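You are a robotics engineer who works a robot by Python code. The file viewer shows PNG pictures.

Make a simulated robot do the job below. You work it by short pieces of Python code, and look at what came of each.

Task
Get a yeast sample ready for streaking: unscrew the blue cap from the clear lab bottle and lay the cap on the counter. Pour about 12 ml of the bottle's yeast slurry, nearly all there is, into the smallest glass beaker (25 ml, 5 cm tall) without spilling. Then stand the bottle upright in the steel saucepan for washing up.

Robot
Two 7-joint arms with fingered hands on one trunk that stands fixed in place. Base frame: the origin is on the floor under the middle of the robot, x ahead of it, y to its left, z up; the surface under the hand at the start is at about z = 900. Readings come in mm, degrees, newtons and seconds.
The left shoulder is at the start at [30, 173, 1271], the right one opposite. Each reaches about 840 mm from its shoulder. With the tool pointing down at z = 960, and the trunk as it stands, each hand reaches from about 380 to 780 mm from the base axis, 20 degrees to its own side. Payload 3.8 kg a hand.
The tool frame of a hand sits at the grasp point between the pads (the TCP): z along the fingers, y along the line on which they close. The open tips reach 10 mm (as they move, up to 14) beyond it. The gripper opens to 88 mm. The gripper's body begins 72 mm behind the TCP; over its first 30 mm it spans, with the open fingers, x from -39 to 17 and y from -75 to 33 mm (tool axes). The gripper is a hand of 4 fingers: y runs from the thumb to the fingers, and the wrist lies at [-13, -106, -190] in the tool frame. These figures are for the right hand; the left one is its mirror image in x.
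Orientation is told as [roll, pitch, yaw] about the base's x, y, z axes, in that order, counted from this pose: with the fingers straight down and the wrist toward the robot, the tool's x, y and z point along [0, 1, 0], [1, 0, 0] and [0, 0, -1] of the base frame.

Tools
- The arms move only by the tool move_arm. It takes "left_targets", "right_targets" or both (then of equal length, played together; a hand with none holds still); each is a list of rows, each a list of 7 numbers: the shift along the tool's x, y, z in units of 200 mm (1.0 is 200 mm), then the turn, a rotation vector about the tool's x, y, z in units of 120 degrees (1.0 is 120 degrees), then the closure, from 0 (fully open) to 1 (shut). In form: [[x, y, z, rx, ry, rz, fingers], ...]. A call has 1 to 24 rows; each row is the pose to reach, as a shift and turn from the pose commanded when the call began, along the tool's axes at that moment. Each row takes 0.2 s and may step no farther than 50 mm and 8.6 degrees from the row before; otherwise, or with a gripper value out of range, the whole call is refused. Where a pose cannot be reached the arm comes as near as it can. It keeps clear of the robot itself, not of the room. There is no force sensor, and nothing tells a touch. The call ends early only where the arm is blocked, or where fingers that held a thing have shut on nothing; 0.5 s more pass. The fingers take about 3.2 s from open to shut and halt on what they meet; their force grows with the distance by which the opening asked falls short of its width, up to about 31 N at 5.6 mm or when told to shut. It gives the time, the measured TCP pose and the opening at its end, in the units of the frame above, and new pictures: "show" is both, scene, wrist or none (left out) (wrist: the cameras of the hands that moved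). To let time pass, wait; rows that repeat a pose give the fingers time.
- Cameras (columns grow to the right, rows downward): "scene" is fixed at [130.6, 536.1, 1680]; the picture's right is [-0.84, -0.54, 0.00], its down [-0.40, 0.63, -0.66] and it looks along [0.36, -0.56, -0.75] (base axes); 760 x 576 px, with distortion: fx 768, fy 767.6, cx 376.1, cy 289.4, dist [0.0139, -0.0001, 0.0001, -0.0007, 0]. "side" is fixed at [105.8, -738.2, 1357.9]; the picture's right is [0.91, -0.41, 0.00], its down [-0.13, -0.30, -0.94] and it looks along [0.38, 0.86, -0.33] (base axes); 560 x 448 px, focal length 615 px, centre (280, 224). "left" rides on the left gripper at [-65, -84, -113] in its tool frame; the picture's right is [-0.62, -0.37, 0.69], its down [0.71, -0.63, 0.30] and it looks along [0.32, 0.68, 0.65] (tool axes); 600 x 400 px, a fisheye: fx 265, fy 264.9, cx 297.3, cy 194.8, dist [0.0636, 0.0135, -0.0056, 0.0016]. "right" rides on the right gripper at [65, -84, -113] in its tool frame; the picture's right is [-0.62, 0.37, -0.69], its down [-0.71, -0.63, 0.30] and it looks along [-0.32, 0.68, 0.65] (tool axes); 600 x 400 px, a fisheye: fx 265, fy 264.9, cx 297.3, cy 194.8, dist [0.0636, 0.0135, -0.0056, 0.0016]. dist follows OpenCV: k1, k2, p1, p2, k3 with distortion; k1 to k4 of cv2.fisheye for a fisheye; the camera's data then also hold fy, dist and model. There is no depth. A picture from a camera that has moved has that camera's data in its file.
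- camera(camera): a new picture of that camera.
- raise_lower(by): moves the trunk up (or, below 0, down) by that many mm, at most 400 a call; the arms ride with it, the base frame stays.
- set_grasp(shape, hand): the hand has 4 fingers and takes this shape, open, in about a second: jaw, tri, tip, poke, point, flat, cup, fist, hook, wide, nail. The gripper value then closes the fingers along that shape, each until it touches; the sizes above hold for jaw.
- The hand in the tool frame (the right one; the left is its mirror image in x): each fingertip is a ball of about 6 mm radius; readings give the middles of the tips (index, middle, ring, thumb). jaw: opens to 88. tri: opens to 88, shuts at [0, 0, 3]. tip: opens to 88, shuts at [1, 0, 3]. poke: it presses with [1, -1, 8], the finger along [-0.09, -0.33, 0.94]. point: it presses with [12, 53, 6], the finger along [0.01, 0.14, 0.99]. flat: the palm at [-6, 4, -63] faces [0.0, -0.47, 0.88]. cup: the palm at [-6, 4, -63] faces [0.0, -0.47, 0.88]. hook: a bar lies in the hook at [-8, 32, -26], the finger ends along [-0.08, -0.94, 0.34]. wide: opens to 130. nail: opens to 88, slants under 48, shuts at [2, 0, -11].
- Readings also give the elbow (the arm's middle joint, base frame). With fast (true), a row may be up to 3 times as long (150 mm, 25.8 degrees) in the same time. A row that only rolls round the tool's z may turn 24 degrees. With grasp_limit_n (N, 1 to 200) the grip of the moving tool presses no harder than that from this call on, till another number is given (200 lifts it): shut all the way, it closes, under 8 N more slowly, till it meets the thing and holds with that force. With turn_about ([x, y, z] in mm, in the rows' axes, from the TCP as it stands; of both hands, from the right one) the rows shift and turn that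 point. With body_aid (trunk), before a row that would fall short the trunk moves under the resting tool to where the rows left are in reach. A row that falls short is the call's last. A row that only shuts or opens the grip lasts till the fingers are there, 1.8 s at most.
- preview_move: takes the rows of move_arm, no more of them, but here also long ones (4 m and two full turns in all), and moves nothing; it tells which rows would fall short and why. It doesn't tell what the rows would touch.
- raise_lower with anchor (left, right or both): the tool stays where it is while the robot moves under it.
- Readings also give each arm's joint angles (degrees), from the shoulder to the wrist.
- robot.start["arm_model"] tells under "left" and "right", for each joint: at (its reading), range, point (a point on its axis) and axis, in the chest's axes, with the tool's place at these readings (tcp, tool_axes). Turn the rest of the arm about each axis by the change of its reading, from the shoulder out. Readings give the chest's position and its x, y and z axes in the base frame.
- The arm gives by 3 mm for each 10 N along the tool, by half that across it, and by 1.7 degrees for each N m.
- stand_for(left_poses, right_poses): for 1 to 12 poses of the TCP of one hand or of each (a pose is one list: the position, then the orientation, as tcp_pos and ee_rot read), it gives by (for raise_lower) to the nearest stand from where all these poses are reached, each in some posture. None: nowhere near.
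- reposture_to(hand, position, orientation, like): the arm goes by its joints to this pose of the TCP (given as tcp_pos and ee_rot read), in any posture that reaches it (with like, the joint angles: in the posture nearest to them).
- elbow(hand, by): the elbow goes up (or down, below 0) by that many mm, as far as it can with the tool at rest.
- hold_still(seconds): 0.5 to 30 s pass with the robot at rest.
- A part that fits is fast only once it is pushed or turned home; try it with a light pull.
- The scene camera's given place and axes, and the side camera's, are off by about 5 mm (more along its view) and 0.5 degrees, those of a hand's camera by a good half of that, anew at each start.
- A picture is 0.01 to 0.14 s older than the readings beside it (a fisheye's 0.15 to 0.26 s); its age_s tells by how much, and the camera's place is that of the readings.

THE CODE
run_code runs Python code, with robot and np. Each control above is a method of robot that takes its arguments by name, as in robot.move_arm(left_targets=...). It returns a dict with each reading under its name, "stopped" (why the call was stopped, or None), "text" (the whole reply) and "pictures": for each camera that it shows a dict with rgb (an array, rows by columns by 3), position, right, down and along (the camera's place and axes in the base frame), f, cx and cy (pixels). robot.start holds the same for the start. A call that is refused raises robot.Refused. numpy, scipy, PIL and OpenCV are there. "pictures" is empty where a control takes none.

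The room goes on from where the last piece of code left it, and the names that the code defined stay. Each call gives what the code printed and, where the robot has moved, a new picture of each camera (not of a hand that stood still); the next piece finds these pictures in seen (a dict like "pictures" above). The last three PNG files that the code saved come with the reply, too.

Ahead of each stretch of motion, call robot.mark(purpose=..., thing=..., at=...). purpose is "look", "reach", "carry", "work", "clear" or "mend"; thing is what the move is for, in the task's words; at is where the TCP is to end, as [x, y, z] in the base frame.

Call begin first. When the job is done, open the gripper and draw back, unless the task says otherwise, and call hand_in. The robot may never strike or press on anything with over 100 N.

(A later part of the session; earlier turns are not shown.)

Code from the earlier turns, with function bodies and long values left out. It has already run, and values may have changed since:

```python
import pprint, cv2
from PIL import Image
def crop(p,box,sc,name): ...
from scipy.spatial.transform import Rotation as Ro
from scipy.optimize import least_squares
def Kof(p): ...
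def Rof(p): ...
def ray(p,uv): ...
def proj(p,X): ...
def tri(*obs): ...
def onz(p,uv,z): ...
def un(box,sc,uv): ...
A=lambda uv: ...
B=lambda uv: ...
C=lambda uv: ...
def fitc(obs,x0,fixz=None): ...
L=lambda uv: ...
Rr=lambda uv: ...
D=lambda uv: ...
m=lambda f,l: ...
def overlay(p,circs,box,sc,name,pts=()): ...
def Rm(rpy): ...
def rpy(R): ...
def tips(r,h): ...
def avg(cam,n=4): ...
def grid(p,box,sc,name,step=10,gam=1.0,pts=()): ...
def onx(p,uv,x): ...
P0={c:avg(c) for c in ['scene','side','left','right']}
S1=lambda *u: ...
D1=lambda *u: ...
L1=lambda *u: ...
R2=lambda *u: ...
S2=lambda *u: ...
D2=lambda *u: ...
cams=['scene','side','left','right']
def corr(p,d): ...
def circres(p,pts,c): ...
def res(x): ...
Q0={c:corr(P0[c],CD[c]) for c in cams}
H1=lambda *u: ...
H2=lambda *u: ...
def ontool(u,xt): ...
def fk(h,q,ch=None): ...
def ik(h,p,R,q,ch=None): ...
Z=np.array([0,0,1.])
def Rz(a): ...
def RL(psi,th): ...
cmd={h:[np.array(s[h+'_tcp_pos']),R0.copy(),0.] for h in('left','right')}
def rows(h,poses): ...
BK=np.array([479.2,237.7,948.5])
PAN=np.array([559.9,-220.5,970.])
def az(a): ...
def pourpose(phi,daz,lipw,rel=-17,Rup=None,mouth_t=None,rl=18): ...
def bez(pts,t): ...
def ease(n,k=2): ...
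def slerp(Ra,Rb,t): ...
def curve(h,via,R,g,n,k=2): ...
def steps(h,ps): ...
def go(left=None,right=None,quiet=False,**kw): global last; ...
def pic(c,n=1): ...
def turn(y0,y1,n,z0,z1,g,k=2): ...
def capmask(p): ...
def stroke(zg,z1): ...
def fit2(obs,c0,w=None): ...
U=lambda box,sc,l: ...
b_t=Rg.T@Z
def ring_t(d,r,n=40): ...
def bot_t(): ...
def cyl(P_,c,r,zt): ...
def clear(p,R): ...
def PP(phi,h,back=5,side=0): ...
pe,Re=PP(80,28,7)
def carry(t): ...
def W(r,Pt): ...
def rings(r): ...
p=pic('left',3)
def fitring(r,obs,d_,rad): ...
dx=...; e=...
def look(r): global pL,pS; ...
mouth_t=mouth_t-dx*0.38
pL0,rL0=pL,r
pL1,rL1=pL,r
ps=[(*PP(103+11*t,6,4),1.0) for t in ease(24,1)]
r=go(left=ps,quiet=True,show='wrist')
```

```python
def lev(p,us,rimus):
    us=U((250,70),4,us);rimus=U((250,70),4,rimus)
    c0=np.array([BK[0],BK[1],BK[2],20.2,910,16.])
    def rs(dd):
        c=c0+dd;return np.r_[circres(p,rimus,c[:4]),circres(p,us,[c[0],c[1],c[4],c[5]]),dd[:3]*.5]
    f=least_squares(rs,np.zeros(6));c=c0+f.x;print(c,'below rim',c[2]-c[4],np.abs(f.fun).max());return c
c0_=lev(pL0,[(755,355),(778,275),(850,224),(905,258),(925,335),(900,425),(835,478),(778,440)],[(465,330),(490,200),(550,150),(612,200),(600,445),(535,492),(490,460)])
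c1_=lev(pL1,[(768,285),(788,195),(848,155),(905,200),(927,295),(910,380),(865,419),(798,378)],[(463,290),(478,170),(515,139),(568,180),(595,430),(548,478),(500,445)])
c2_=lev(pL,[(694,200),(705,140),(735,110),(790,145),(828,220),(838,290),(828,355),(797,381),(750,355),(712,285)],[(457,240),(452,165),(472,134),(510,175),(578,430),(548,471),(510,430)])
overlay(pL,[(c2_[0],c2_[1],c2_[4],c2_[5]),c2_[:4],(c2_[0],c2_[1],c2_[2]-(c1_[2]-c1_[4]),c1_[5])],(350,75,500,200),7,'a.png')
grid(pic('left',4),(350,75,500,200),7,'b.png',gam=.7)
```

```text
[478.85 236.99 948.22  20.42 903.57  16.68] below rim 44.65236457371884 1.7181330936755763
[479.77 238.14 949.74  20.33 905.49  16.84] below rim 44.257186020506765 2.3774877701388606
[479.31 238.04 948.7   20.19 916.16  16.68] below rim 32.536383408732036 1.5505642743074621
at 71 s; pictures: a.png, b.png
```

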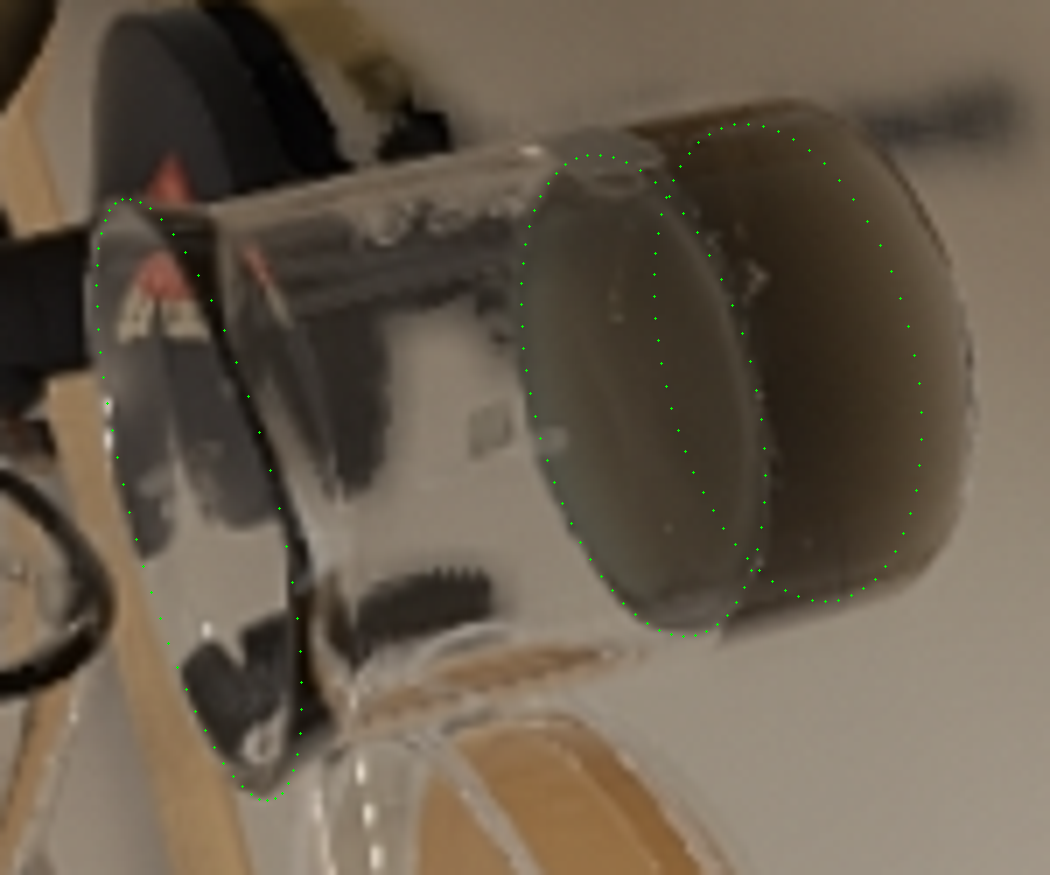

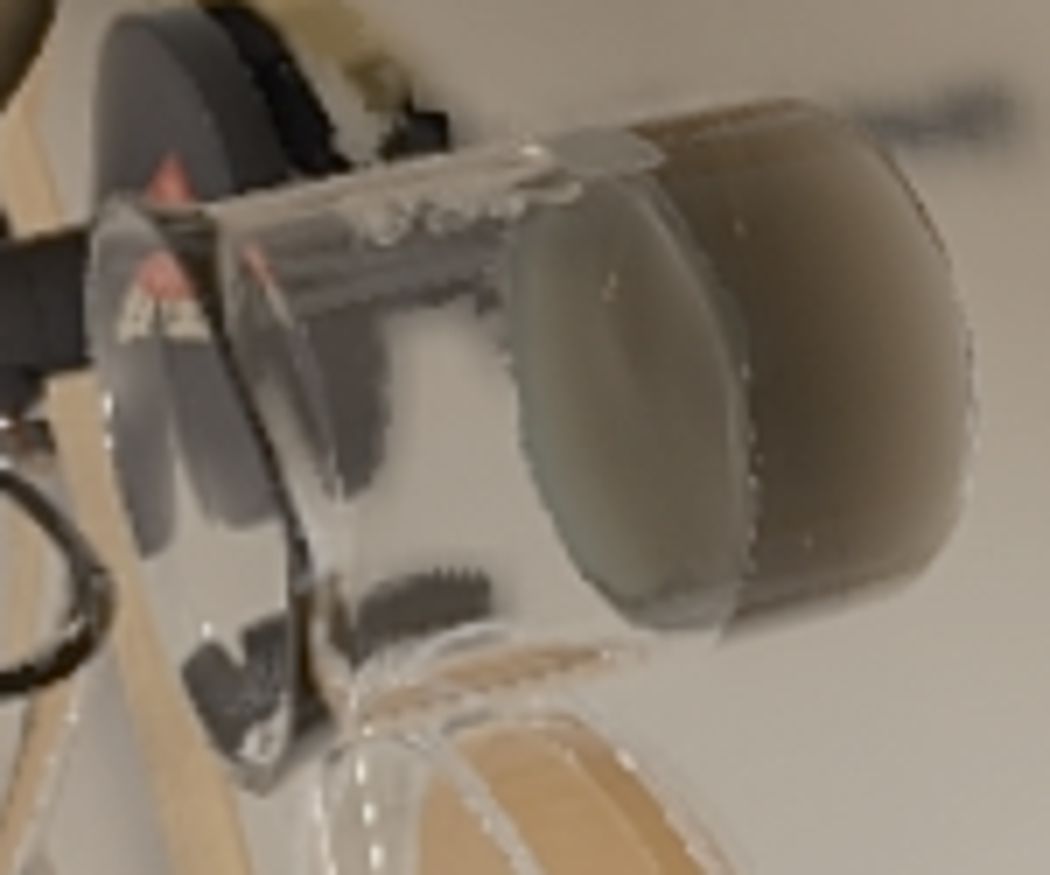

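```python
p=pic('left',3)
zr=c2_[2]-44.45
overlay(p,[(c2_[0],c2_[1],zr+12/.876,16.7)],(350,75,500,200),7,'a.png')
grid(p,(250,70,500,290),4,'b.png',gam=.75)
```

```text
at 71 s; pictures: a.png, b.png
```

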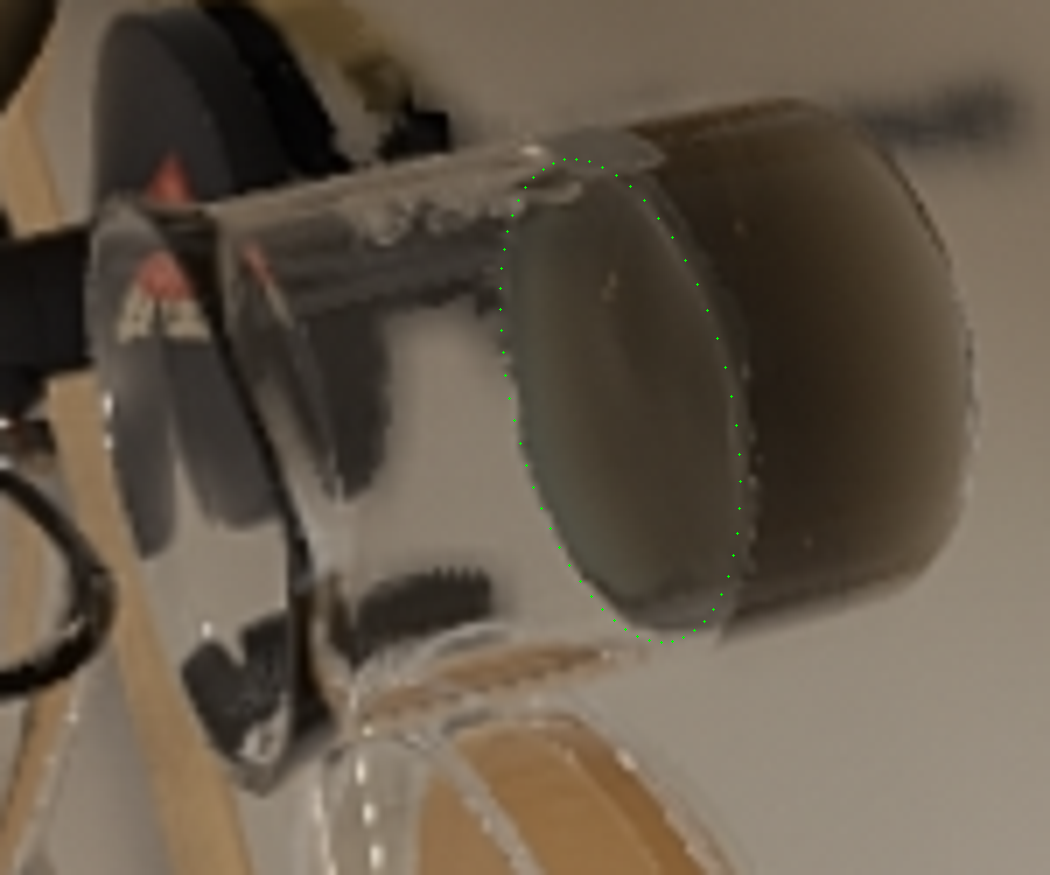

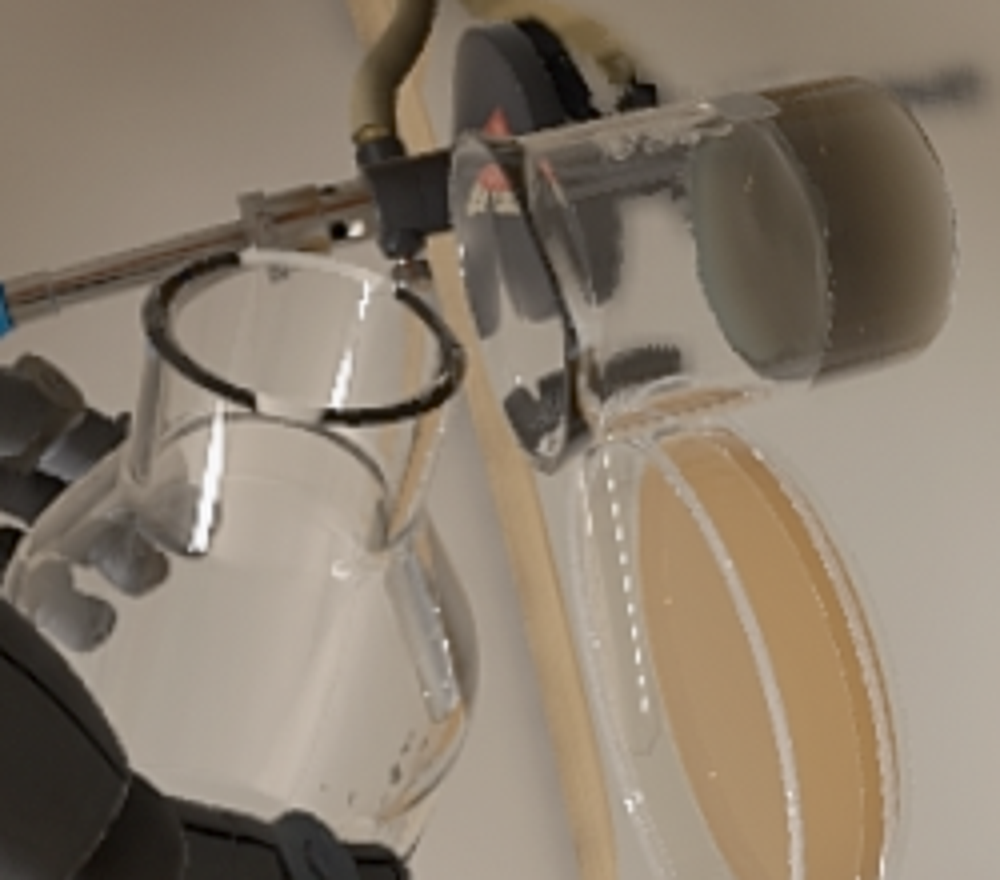

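```python
ps=[(*PP(114+3.5*t,6,4),1.0) for t in ease(7,1)]
r=go(left=ps,quiet=True)
r=last=robot.hold_still(seconds=1.5)
look(r)
overlay(pL,[(c2_[0],c2_[1],zr+12/.876,16.7),c2_[:4]],(350,70,500,195),7,'c.png')
```

```text
left t 72.7 [515.0, 272.5, 998.5] err [-0.5   0.09  2.06] [-0.01  0.07  0.02] w 57.9 [45.5, 58.5, 15.5, 122.7, -36.2, -67.5, -91.4] [[-5.7, 35.3, 4.2], [7.5, 37.3, 3.5], [22.8, 34.2, -0.2], [-1.2, -39.9, 2.2]]
lip-BK [ 1.51  2.12 10.33]
at 76 s; pictures: scene, left, side, a.png, b.png, c.png
```

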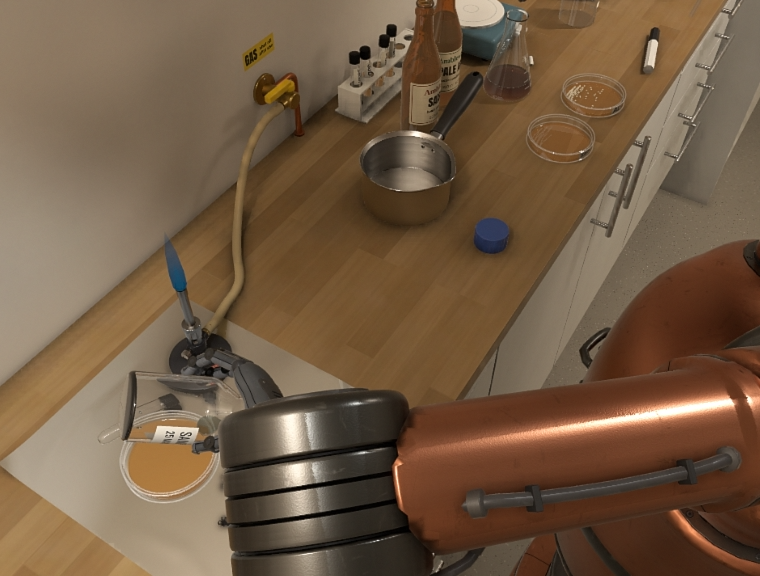

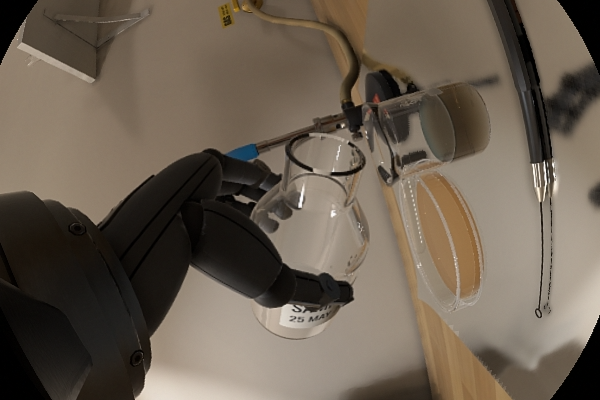

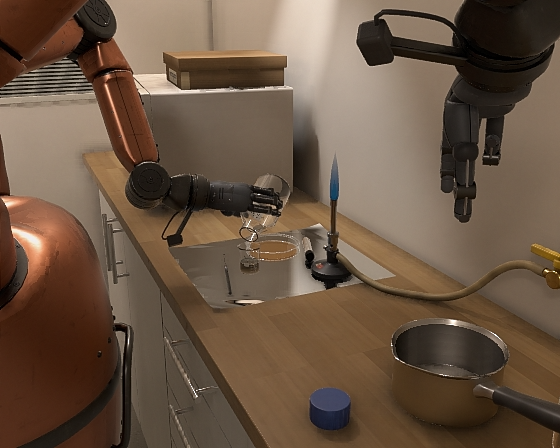

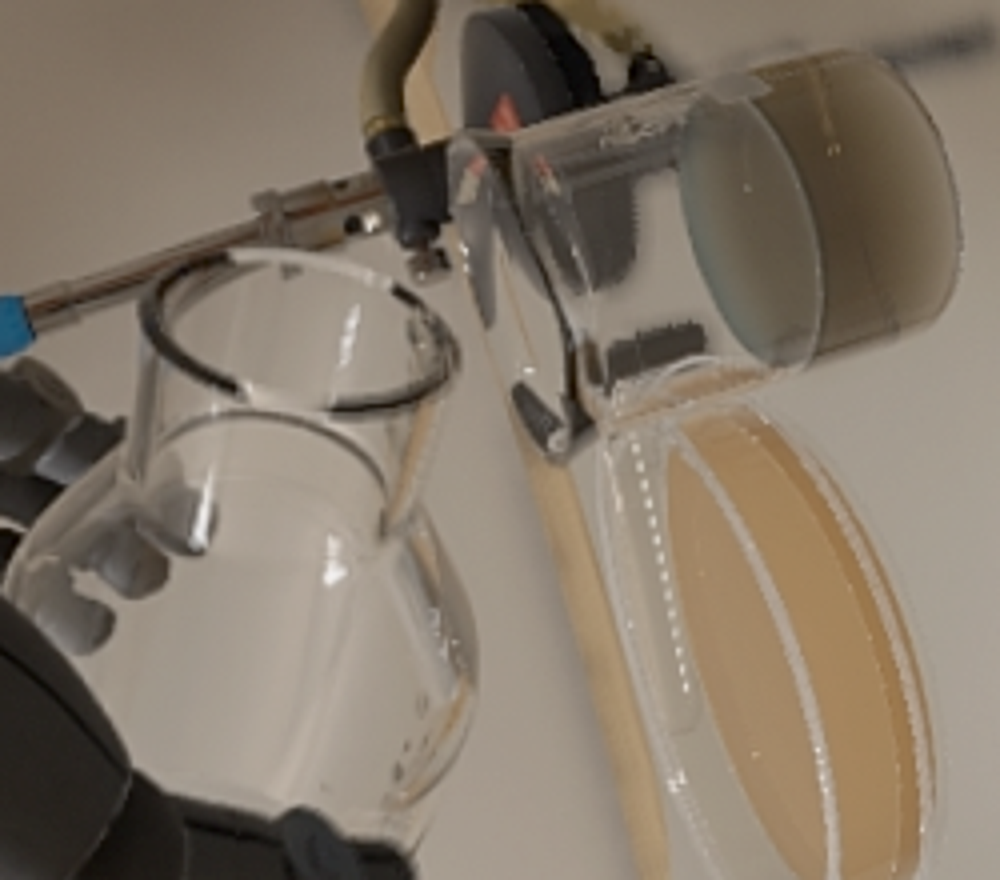

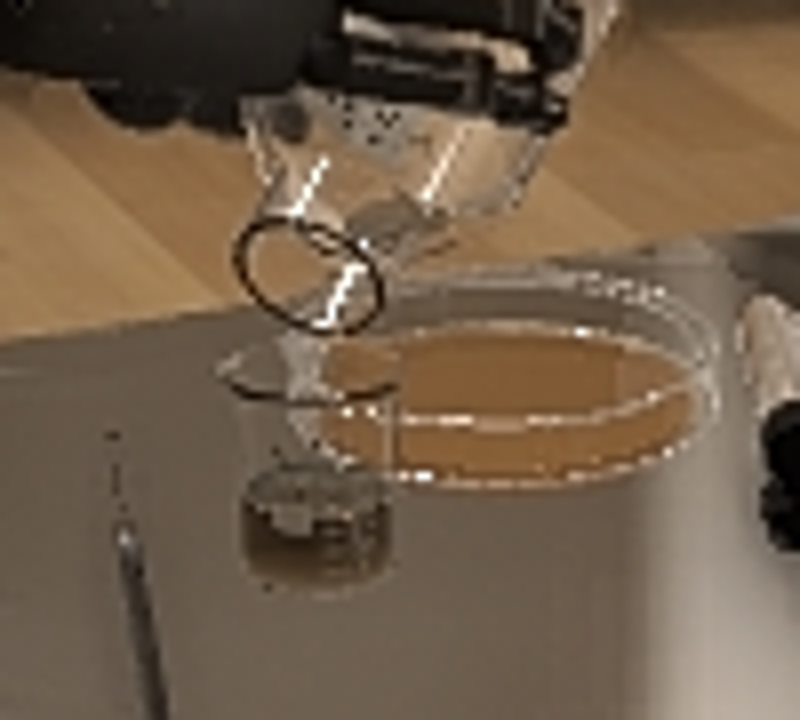

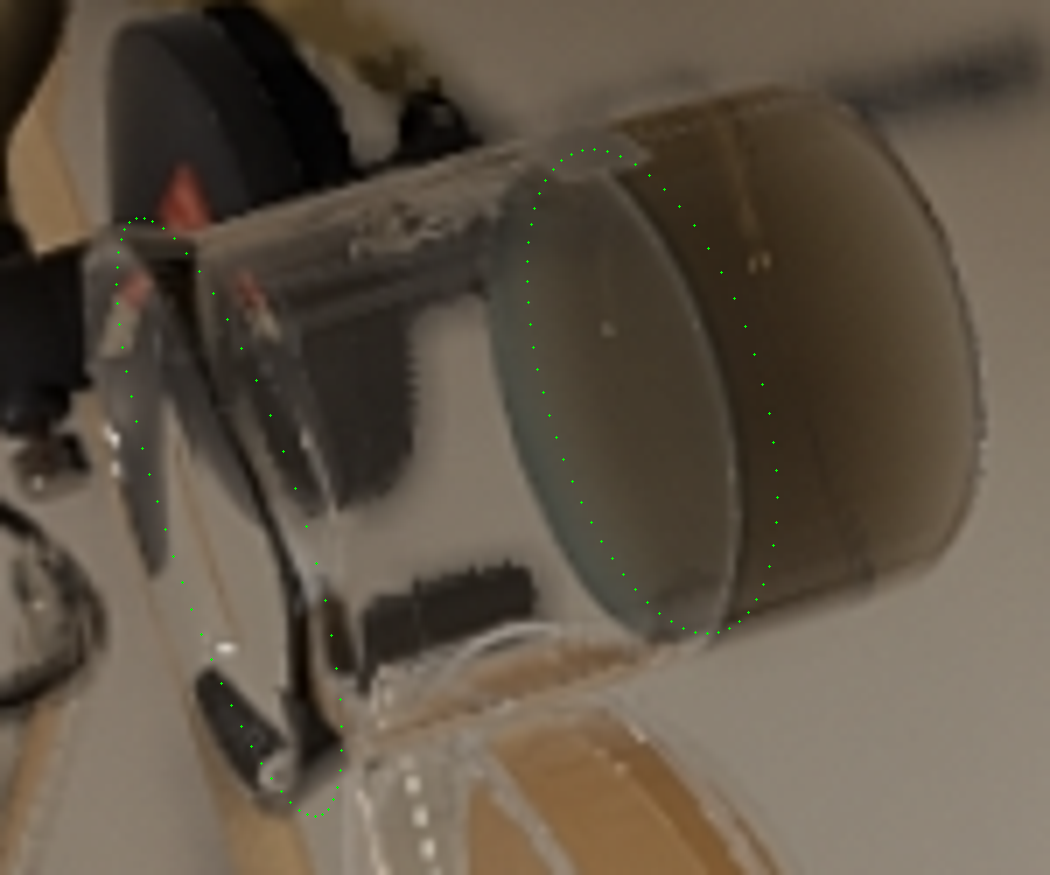

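```python
print(r['left_fingertips'],r['left_gripper_width'])
c3_=lev(pL,[(681,165),(692,112),(722,92),(770,128),(805,200),(823,290),(815,345),(785,369),(742,340),(702,265)],[(458,240),(449,165),(468,131),(505,175),(580,425),(562,463),(525,425)])
print('added ml',(44.45-(c3_[2]-c3_[4]))*np.pi*16.7**2/1000)
print('inner',fit2([(Q0['side'],m(D,[(128,280),(200,192),(340,170),(520,198),(630,265),(673,340)])),(Q0['scene'],m(A,[(118,255),(190,160),(330,128),(480,165),(556,270)]))],np.array([560,-220.5,965,63.])))
print('floor',fit2([(Q0['right'],m(Rr,[(520,330),(600,318),(690,355),(738,470),(715,555)])),(Q0['scene'],m(A,[(220,305),(340,288),(450,315),(515,360)])),(Q0['side'],m(D,[(270,372),(400,377),(520,415)]))],np.array([560,-220.5,903,60.])))
seg=lambda a,b,ra,rb:[[*(np.array(a)*(1-t)+np.array(b)*t),ra*(1-t)+rb*t] for t in np.linspace(0,1,8)]
def handm(o):
    return np.array(seg((23,35+o,0),(23.5,42+o*.8,-14),7.5,8.5)+seg((23.5,42+o*.8,-14),(24,42+o*.4,-36),8.5,9.5)+seg((24,42+o*.4,-36),(31,18,-69),9,8.5)+seg((31,18,-69),(25,-30,-100),9,14)
     +seg((9,38+o,3),(9,44+o*.8,-12),7.5,8.5)+seg((9,44+o*.8,-12),(9,46+o*.4,-33),8.5,9.5)+seg((-5,36+o,4),(-7,40+o*.8,-10),7.5,8.5)+seg((0,-39-o,3),(-2,-40-o*.7,-16),8,10)+[[12,-55,-122,42]])
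def panclear(p,R,o):
    H=handm(o);Pw=H[:,:3]@R.T+p;rr=np.hypot(*(Pw[:,:2]-PAN[:2]).T)
    pr=np.r_[np.c_[np.full(30,63.),np.linspace(905,965,30)],np.c_[np.linspace(63,69.5,8),np.linspace(965,971,8)]]
    return round((np.hypot(rr[:,None]-pr[:,0],Pw[:,2:3]-pr[:,1]).min(1)-H[:,3]).min(),1)
PS2=-85
for fo in(0,5,10,14):
    print(fo,[[panclear(np.r_[(PAN+az(PS2)*fo+az(PS2-90)*lo)[:2],978],RL(PS2,30),o) for o in(0,8)] for lo in(0,4,8)])
```

```text
[[-4.9, 34.6, 3.3], [8.4, 35.9, 4.6], [22.8, 34.2, -0.2], [-1.8, -38.7, 3.0]] 57.9
[479.67 237.93 950.53  19.99 920.47  16.77] below rim 30.059356797850228 1.2833908030268402
added ml 12.608488321755196
inner (array([ 560.44, -220.26,  964.77,   63.69]), np.float64(0.8052686791906498))
floor (array([ 560.02, -219.4 ,  903.76,   63.92]), np.float64(0.6522181932120842))
0 [[np.float64(-0.1), np.float64(-1.7)], [np.float64(1.7), np.float64(0.3)], [np.float64(2.5), np.float64(2.1)]]
5 [[np.float64(2.2), np.float64(0.5)], [np.float64(4.0), np.float64(2.7)], [np.float64(4.5), np.float64(4.4)]]
10 [[np.float64(4.4), np.float64(2.5)], [np.float64(5.9), np.float64(4.9)], [np.float64(6.1), np.float64(4.9)]]
14 [[np.float64(6.2), np.float64(4.1)], [np.float64(7.1), np.float64(6.7)], [np.float64(7.4), np.float64(4.2)]]
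at 76 s; pictures: none, as the robot has not moved
```

```python
tgt=(PAN+az(PS2)*14+az(PS2-90)*4)[:2]
ph_=np.r_[tgt,1062.];Rp=RL(PS2,34)
ps=[(*PP(ph,h,b),1.0) for ph,h,b in[(114,6,4),(108.5,7,4),(102,8,4),(95,11,4),(88,18,5),(81,31,6)]]
pa,Ra,_=ps[-1]
tt=np.linspace(0,1,400);cp=[pa,(500,300,1110),(370,190,1085),(480,0,1085),(tgt[0]-10,tgt[1]+20,1100),ph_]
Bz=np.array([bez(cp,t) for t in tt]);sarc=np.r_[0,np.cumsum(np.linalg.norm(np.diff(Bz,axis=0),axis=1))]
v=np.r_[.35,.45,.6,.75,.9,np.ones(9),.85,.65,.45,.2];ss=np.cumsum(v)/v.sum()*sarc[-1]
w=np.r_[np.ones(9),.9,.8,.7,.6,.45,.3,.2,.1,0];us=np.cumsum(w)/w.sum()
for s_,u in zip(ss,us): ps.append((bez(cp,np.interp(s_,sarc,tt)),slerp(Ra,Rp,u),1.0))
print(len(ps),steps('left',ps));cl=np.array([clear(p,R) for p,R,_ in ps])
for (p,R,_),c in zip(ps,cl): print(p.round(),c,round(np.degrees(np.arccos((R@b_t)[2]))))
t_=robot.preview_move(left_targets=rows('left',ps))['text'];print(t_)
st=steps('left',ps)
if t_.startswith('every') and st[0]<50 and st[1]<8.6 and cl[:,1].min()>80 and cl[6:,0].min()>20 and cl[-7:,3].min()>80:
    robot.mark(purpose='carry',thing='clear lab bottle',at=[*tgt.tolist(),979])
    r=go(left=ps,quiet=True)
    pL=pic('left',2);pS=pic('side',2);pC=pic('scene',2)
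    rg=rings(r)[:3]+[(*PAN,69.5)]
    overlay(pL,rg,(170,100,430,400),3,'a.png');overlay(pS,rg,(370,190,540,430),4,'b.png');overlay(pC,rg,(340,50,480,230),5,'c.png')
```

```text
24 (np.float64(43.40130658158721), np.float64(7.00000000000002))
[517. 274. 994.] [ 6. 95. 41. 55.] 114
[520. 277. 990.] [ 7. 95. 37. 55.] 108
[522. 279. 985.] [ 8. 95. 33. 51.] 102
[524. 281. 981.] [11. 95. 30. 48.] 95
[527. 283. 980.] [17. 95. 28. 46.] 88
[528. 285. 986.] [25. 95. 24. 42.] 81
[ 524.  286. 1000.] [34. 99. 32. 50.] 75
[ 517.  285. 1018.] [ 47. 104.  43.  61.] 69
[ 503.  278. 1040.] [ 61. 108.  59.  77.] 63
[ 486.  260. 1059.] [ 63. 112.  73.  91.] 57
[ 469.  227. 1073.] [ 52. 111.  87. 101.] 51
[ 459.  186. 1081.] [ 56. 104. 112. 105.] 45
[ 457.  143. 1085.] [ 75. 102. 143. 106.] 39
[ 460.  100. 1087.] [100. 111. 162. 106.] 33
[ 466.   57. 1088.] [128. 129. 187. 106.] 27
[ 475.   14. 1088.] [164. 151. 219. 106.] 21
[ 487.  -28. 1088.] [204. 170. 255. 106.] 16
[ 499.  -69. 1087.] [239. 195. 294. 107.] 12
[ 513. -111. 1086.] [250. 204. 316. 107.] 8
[ 527. -151. 1084.] [267. 216. 331. 106.] 5
[ 539. -186. 1080.] [283. 230. 346. 103.] 4
[ 548. -212. 1075.] [297. 243. 358.  98.] 3
[ 555. -229. 1068.] [304. 252. 364.  91.] 2
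[ 557. -235. 1062.] [305. 255. 365.  85.] 2
every row is in reach
left fingertips at the last pose, as now bent (base frame): [[592.0, -237.0, 1065.0], [594.0, -229.0, 1053.0], [590.0, -218.0, 1044.0], [518.0, -240.0, 1063.0]]
left t 80.9 [557.2, -235.3, 1061.7] err [ 0.06 -0.5  -0.3 ] [ 0.19  0.12 -0.  ] w 57.8 [2.4, 81.1, 40.8, 88.9, 14.7, -32.3, -10.3] [[-4.9, 34.6, 3.3], [8.9, 37.3, 3.5], [22.8, 34.2, -0.2], [-0.2, -39.0, 1.7]]
at 83 s; pictures: scene, left, side, a.png, b.png, c.png
```

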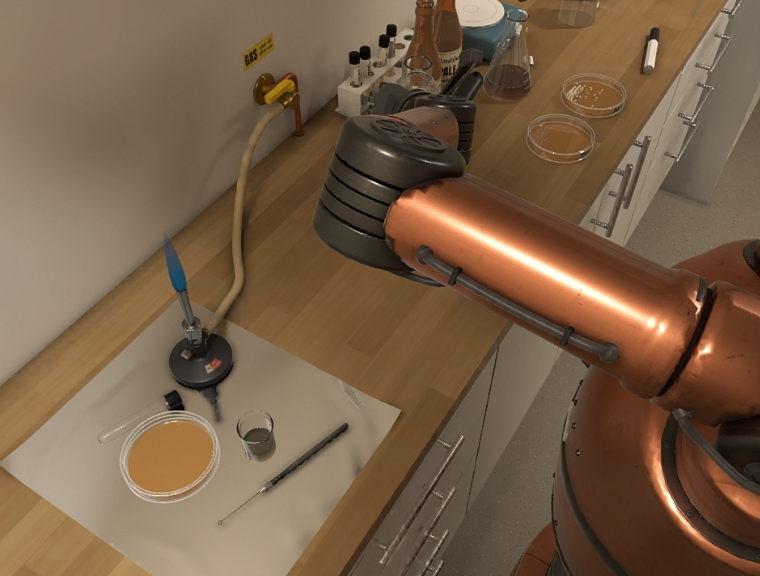

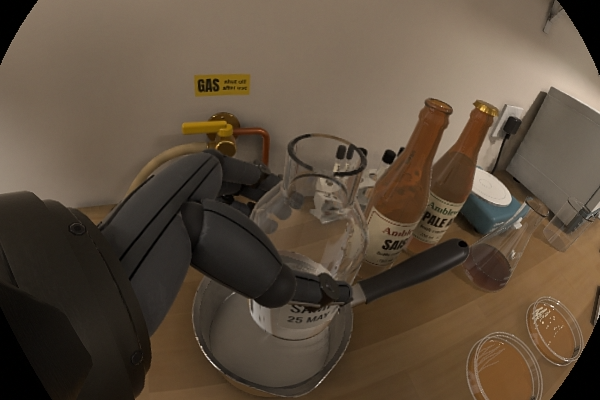

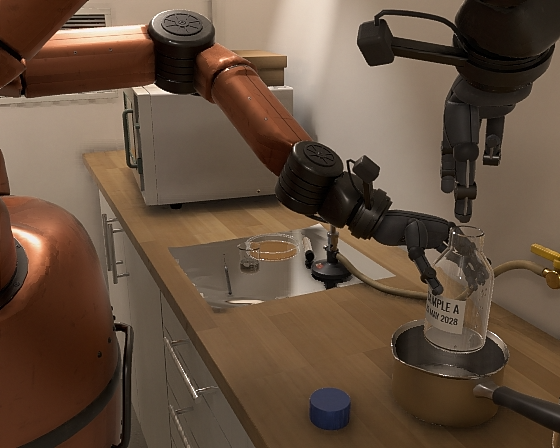

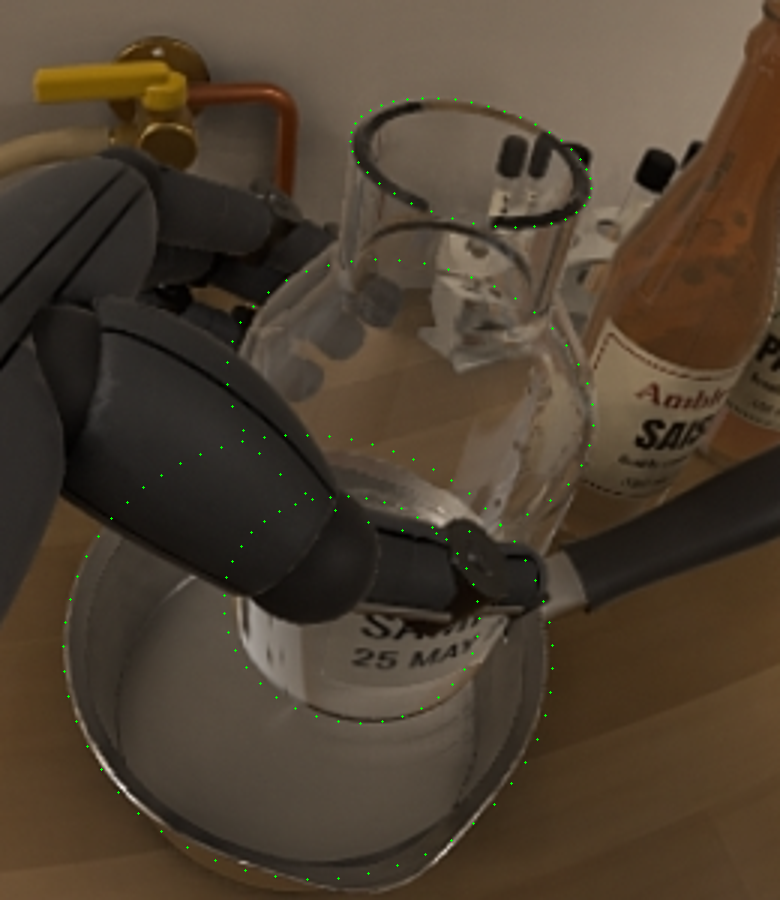

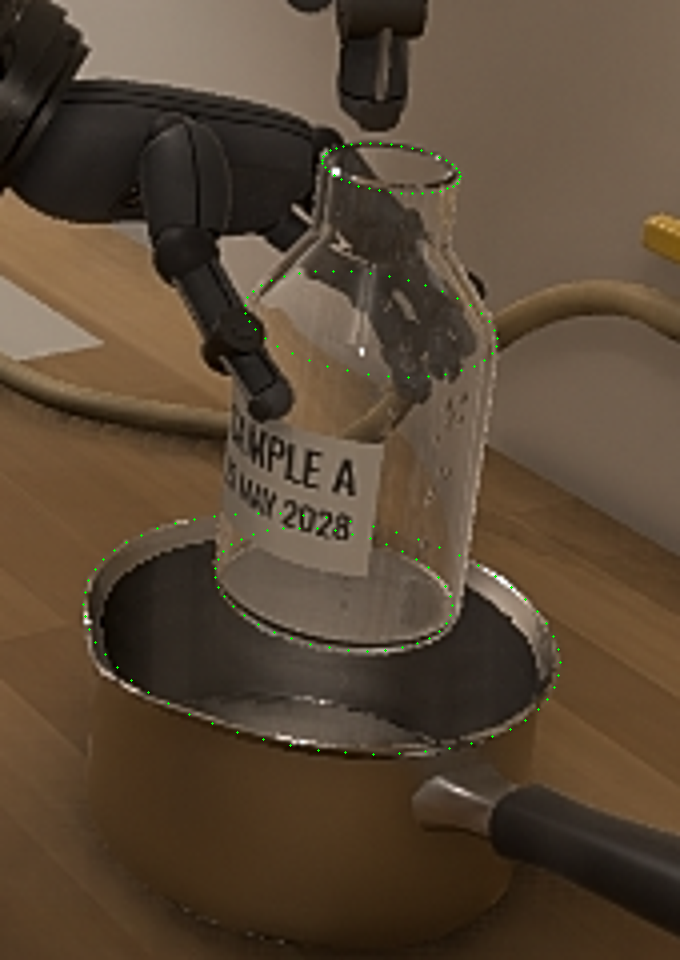

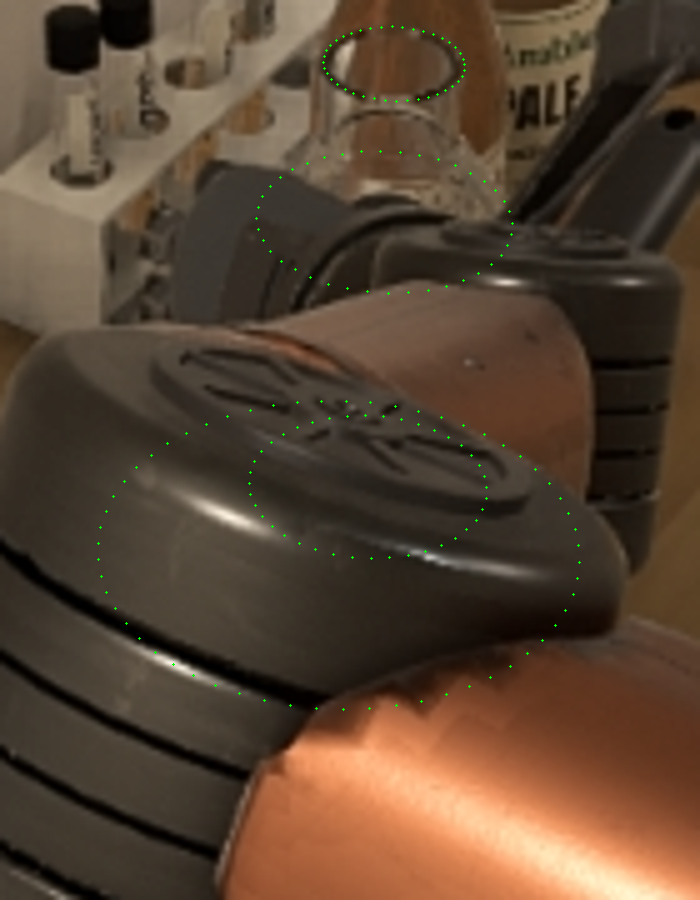

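```python
bs,e=fit2([(pL,U((170,100),3,[(238,615),(255,672),(305,708),(365,722),(430,710),(478,672)])),(pS,U((370,190),4,[(216,570),(240,612),(300,642),(365,654),(430,642),(461,605)]))],np.array([557,-232,987,34.]))
mw=W(r,mouth_t);ax_=(mw-bs[:3]);print(bs,e,mw,ax_,np.degrees(np.arctan2(ax_[:2],ax_[2])))
ax_/=np.linalg.norm(ax_)
Rc=Ro.from_rotvec(np.cross(ax_,Z)*.8).as_matrix()@Rp
print(rpy(Rc),rpy(Rp))
assert np.degrees(np.arccos(ax_[2]))<3
pf=np.r_[tgt,979.5]
print([panclear(pf,Rc,o) for o in(0,8)])
p0=cmd['left'][0]
ps=[(p0+(pf-p0)*t,slerp(Rp,Rc,min(1,2*t)),1.0) for t in(.07,.2,.36,.52,.67,.79,.88,.94,.98,1)]
r=go(left=ps,quiet=True)
pL=pic('left',2);pS=pic('side',2);pR=pic('right',2)
rg=[(*PAN,69.5)]
overlay(pL,rg,(130,100,450,400),3,'a.png');overlay(pS,rg,(360,230,540,440),5,'b.png');overlay(pR,rg,(170,120,310,270),6,'c.png')
```

```text
[ 555.62 -233.15  989.06   34.66] 1.3163683260939962 [ 556.93 -234.89 1122.12] [  1.31  -1.74 133.06] [ 0.56 -0.75]
[-56.64  -0.4    5.  ] [-56.  -0.   5.]
[np.float64(11.4), np.float64(7.6)]
left t 85.4 [556.2, -234.6, 981.6] err [-0.94  0.2   2.1 ] [-0.06 -0.01 -0.1 ] w 57.8 [7.1, 94.4, 42.2, 81.4, 1.0, -31.8, -9.0] [[-4.9, 34.6, 3.3], [8.9, 37.3, 3.5], [22.8, 34.2, -0.2], [0.4, -37.8, 2.4]]
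at 86 s; pictures: scene, left, side, a.png, b.png, c.png
```

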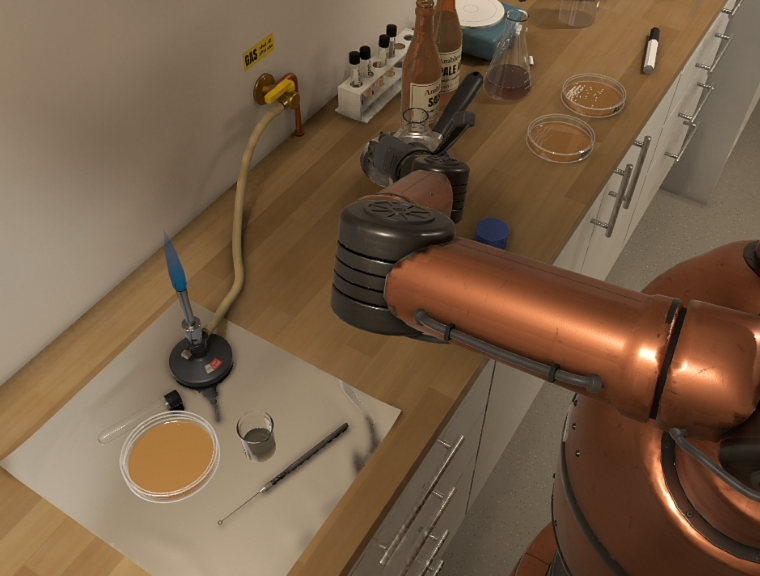

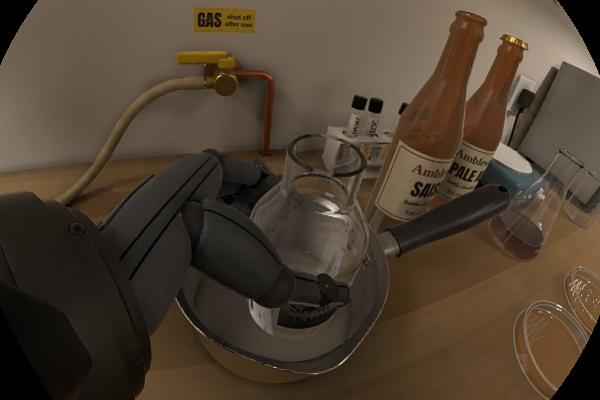

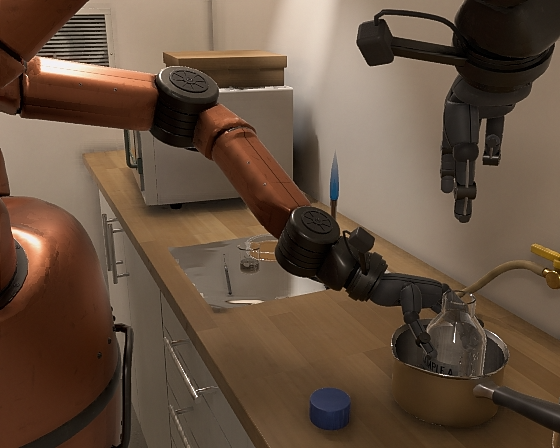

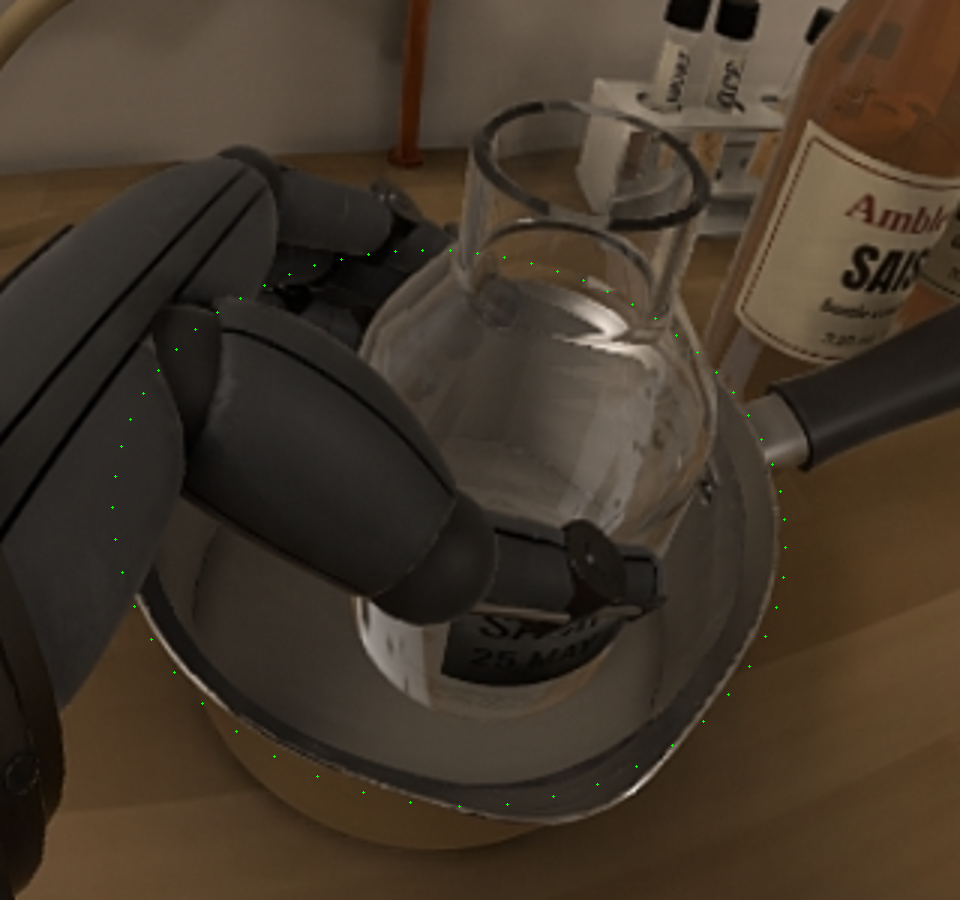

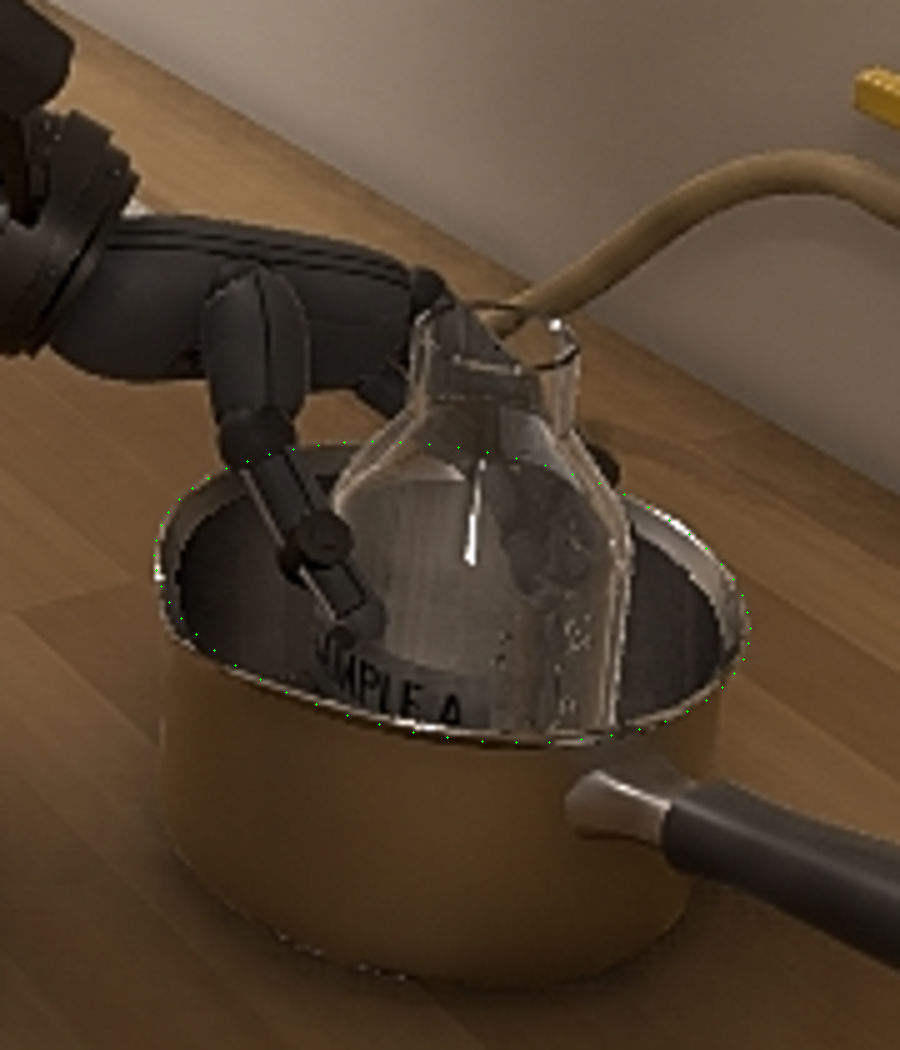

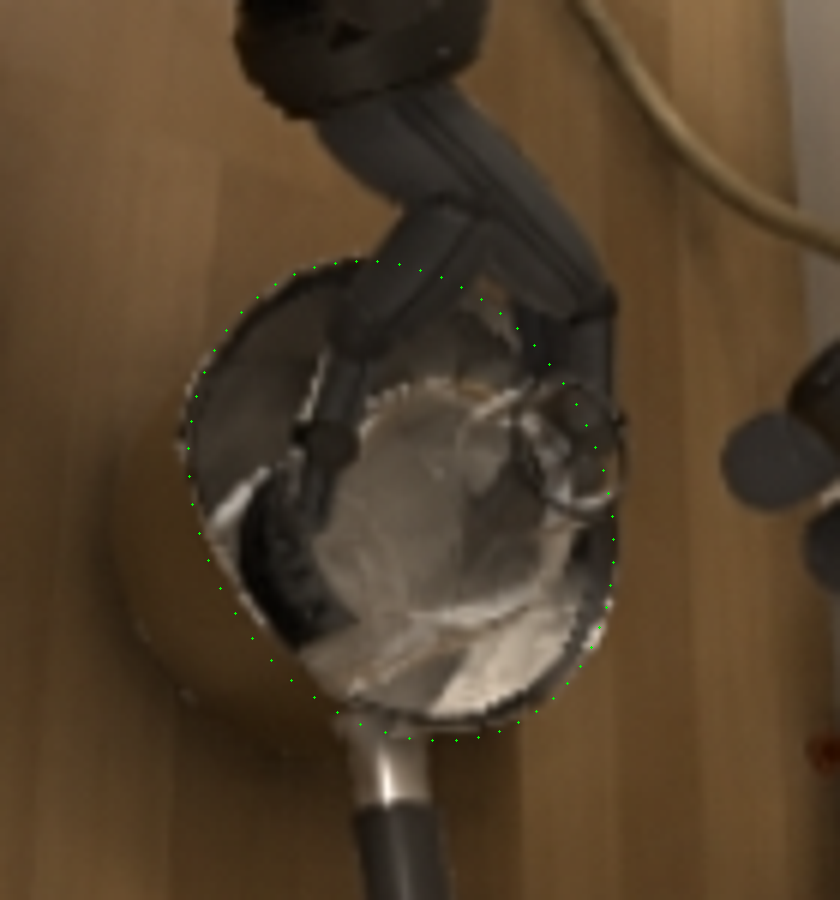

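```python
r=go(left=[(pf-[0,0,2.5],Rc,1.0)],quiet=True)
p2=pic('side',3)
g_=lambda p,b:cv2.cvtColor(p['rgb'][b[1]:b[3],b[0]:b[2]],cv2.COLOR_RGB2GRAY).astype(np.float32)
for n,b in[('mouth',(440,285,485,320)),('label',(425,355,460,376)),('hand',(350,255,430,315))]:
    print(n,cv2.phaseCorrelate(g_(pS,b),g_(p2,b)))
overlay(p2,rg,(360,230,540,440),5,'b.png')
```

```text
left t 86.5 [558.0, -234.5, 981.3] err [0.86 0.3  4.3 ] [-0.05 -0.21 -0.  ] w 57.8 [7.1, 94.6, 42.2, 81.2, 0.7, -31.9, -9.0] [[-5.1, 34.6, 4.4], [8.9, 37.3, 3.5], [22.8, 34.2, -0.2], [0.8, -38.9, 2.0]]
mouth ((0.511731305654628, -0.13487825593335856), 0.9183310249705373)
label ((0.17300071130045325, 0.008761743862523375), 0.957256484914709)
hand ((-0.03794898483000253, 0.34018522992631617), 0.9730085585514704)
at 87 s; pictures: scene, side, b.png
```

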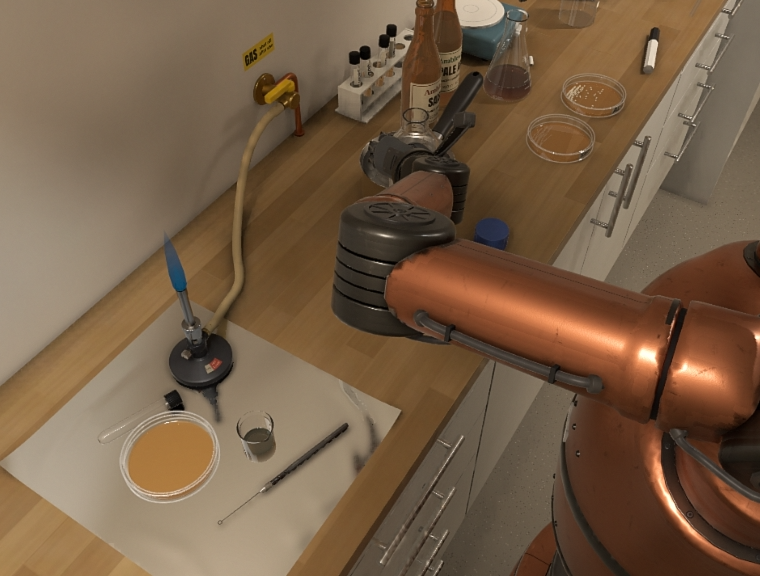

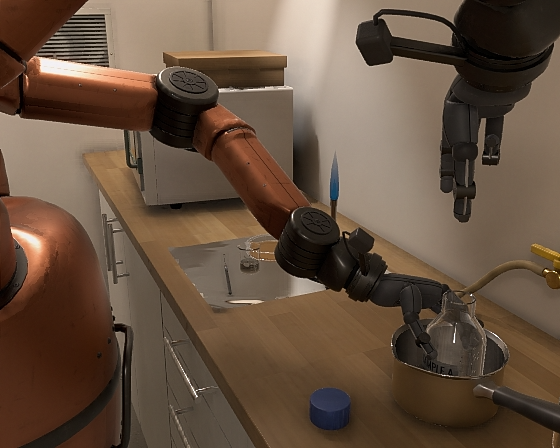

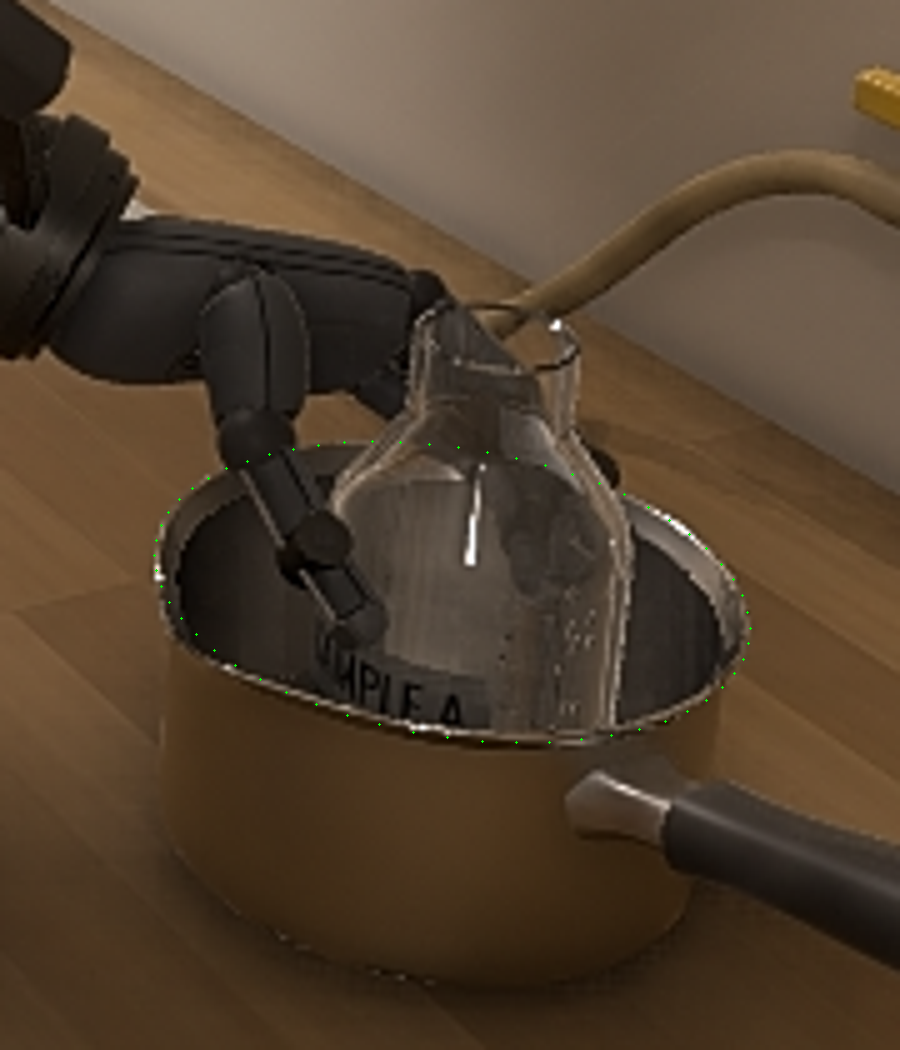

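```python
p1=np.r_[tgt,981.];fw=az(PS2);end=np.array([500,-70,1140.])
robot.mark(purpose='clear',thing='clear lab bottle',at=end.tolist())
ps=[(p1,Rc,1.0),(p1,Rc,0.08)]
for t in ease(12,3):
    p=bez([p1,p1+Z*70-fw*25,p1+Z*125-fw*90,end],t);ps.append((p,Rc,0.08 if t<.3 else 0.))
print([panclear(p,R,9) for p,R,_ in ps],steps('left',ps))
r=go(left=ps,quiet=True)
F={c:pic(c,3) for c in cams}
grid(F['side'],(360,230,540,440),5,'a.png',gam=.8)
grid(F['scene'],(150,350,400,560),4,'b.png',gam=.8)
df=np.abs(F['scene']['rgb'].astype(int)-P0['scene']['rgb']).max(2);Image.fromarray(np.clip(df*4,0,255).astype(np.uint8)).save('c.png')
```

```text
[np.float64(8.0), np.float64(8.0), np.float64(10.4), np.float64(17.1), np.float64(28.0), np.float64(43.0), np.float64(59.1), np.float64(76.6), np.float64(95.6), np.float64(115.8), np.float64(137.3), np.float64(154.3), np.float64(166.0), np.float64(171.9)] (np.float64(29.12995583126287), np.float64(0.0))
left t 90.8 [498.6, -69.4, 1141.0] err [-1.4  0.6  1. ] [ 0.04  0.   -0.  ] w 82.2 [29.4, 57.3, 49.2, 122.7, 9.7, -31.6, -6.9] [[-4.6, 48.1, 3.1], [10.0, 50.1, 4.2], [23.9, 50.3, 0.7], [0.3, -49.9, 1.1]]
at 91 s; pictures: scene, left, side, a.png, b.png, c.png
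```

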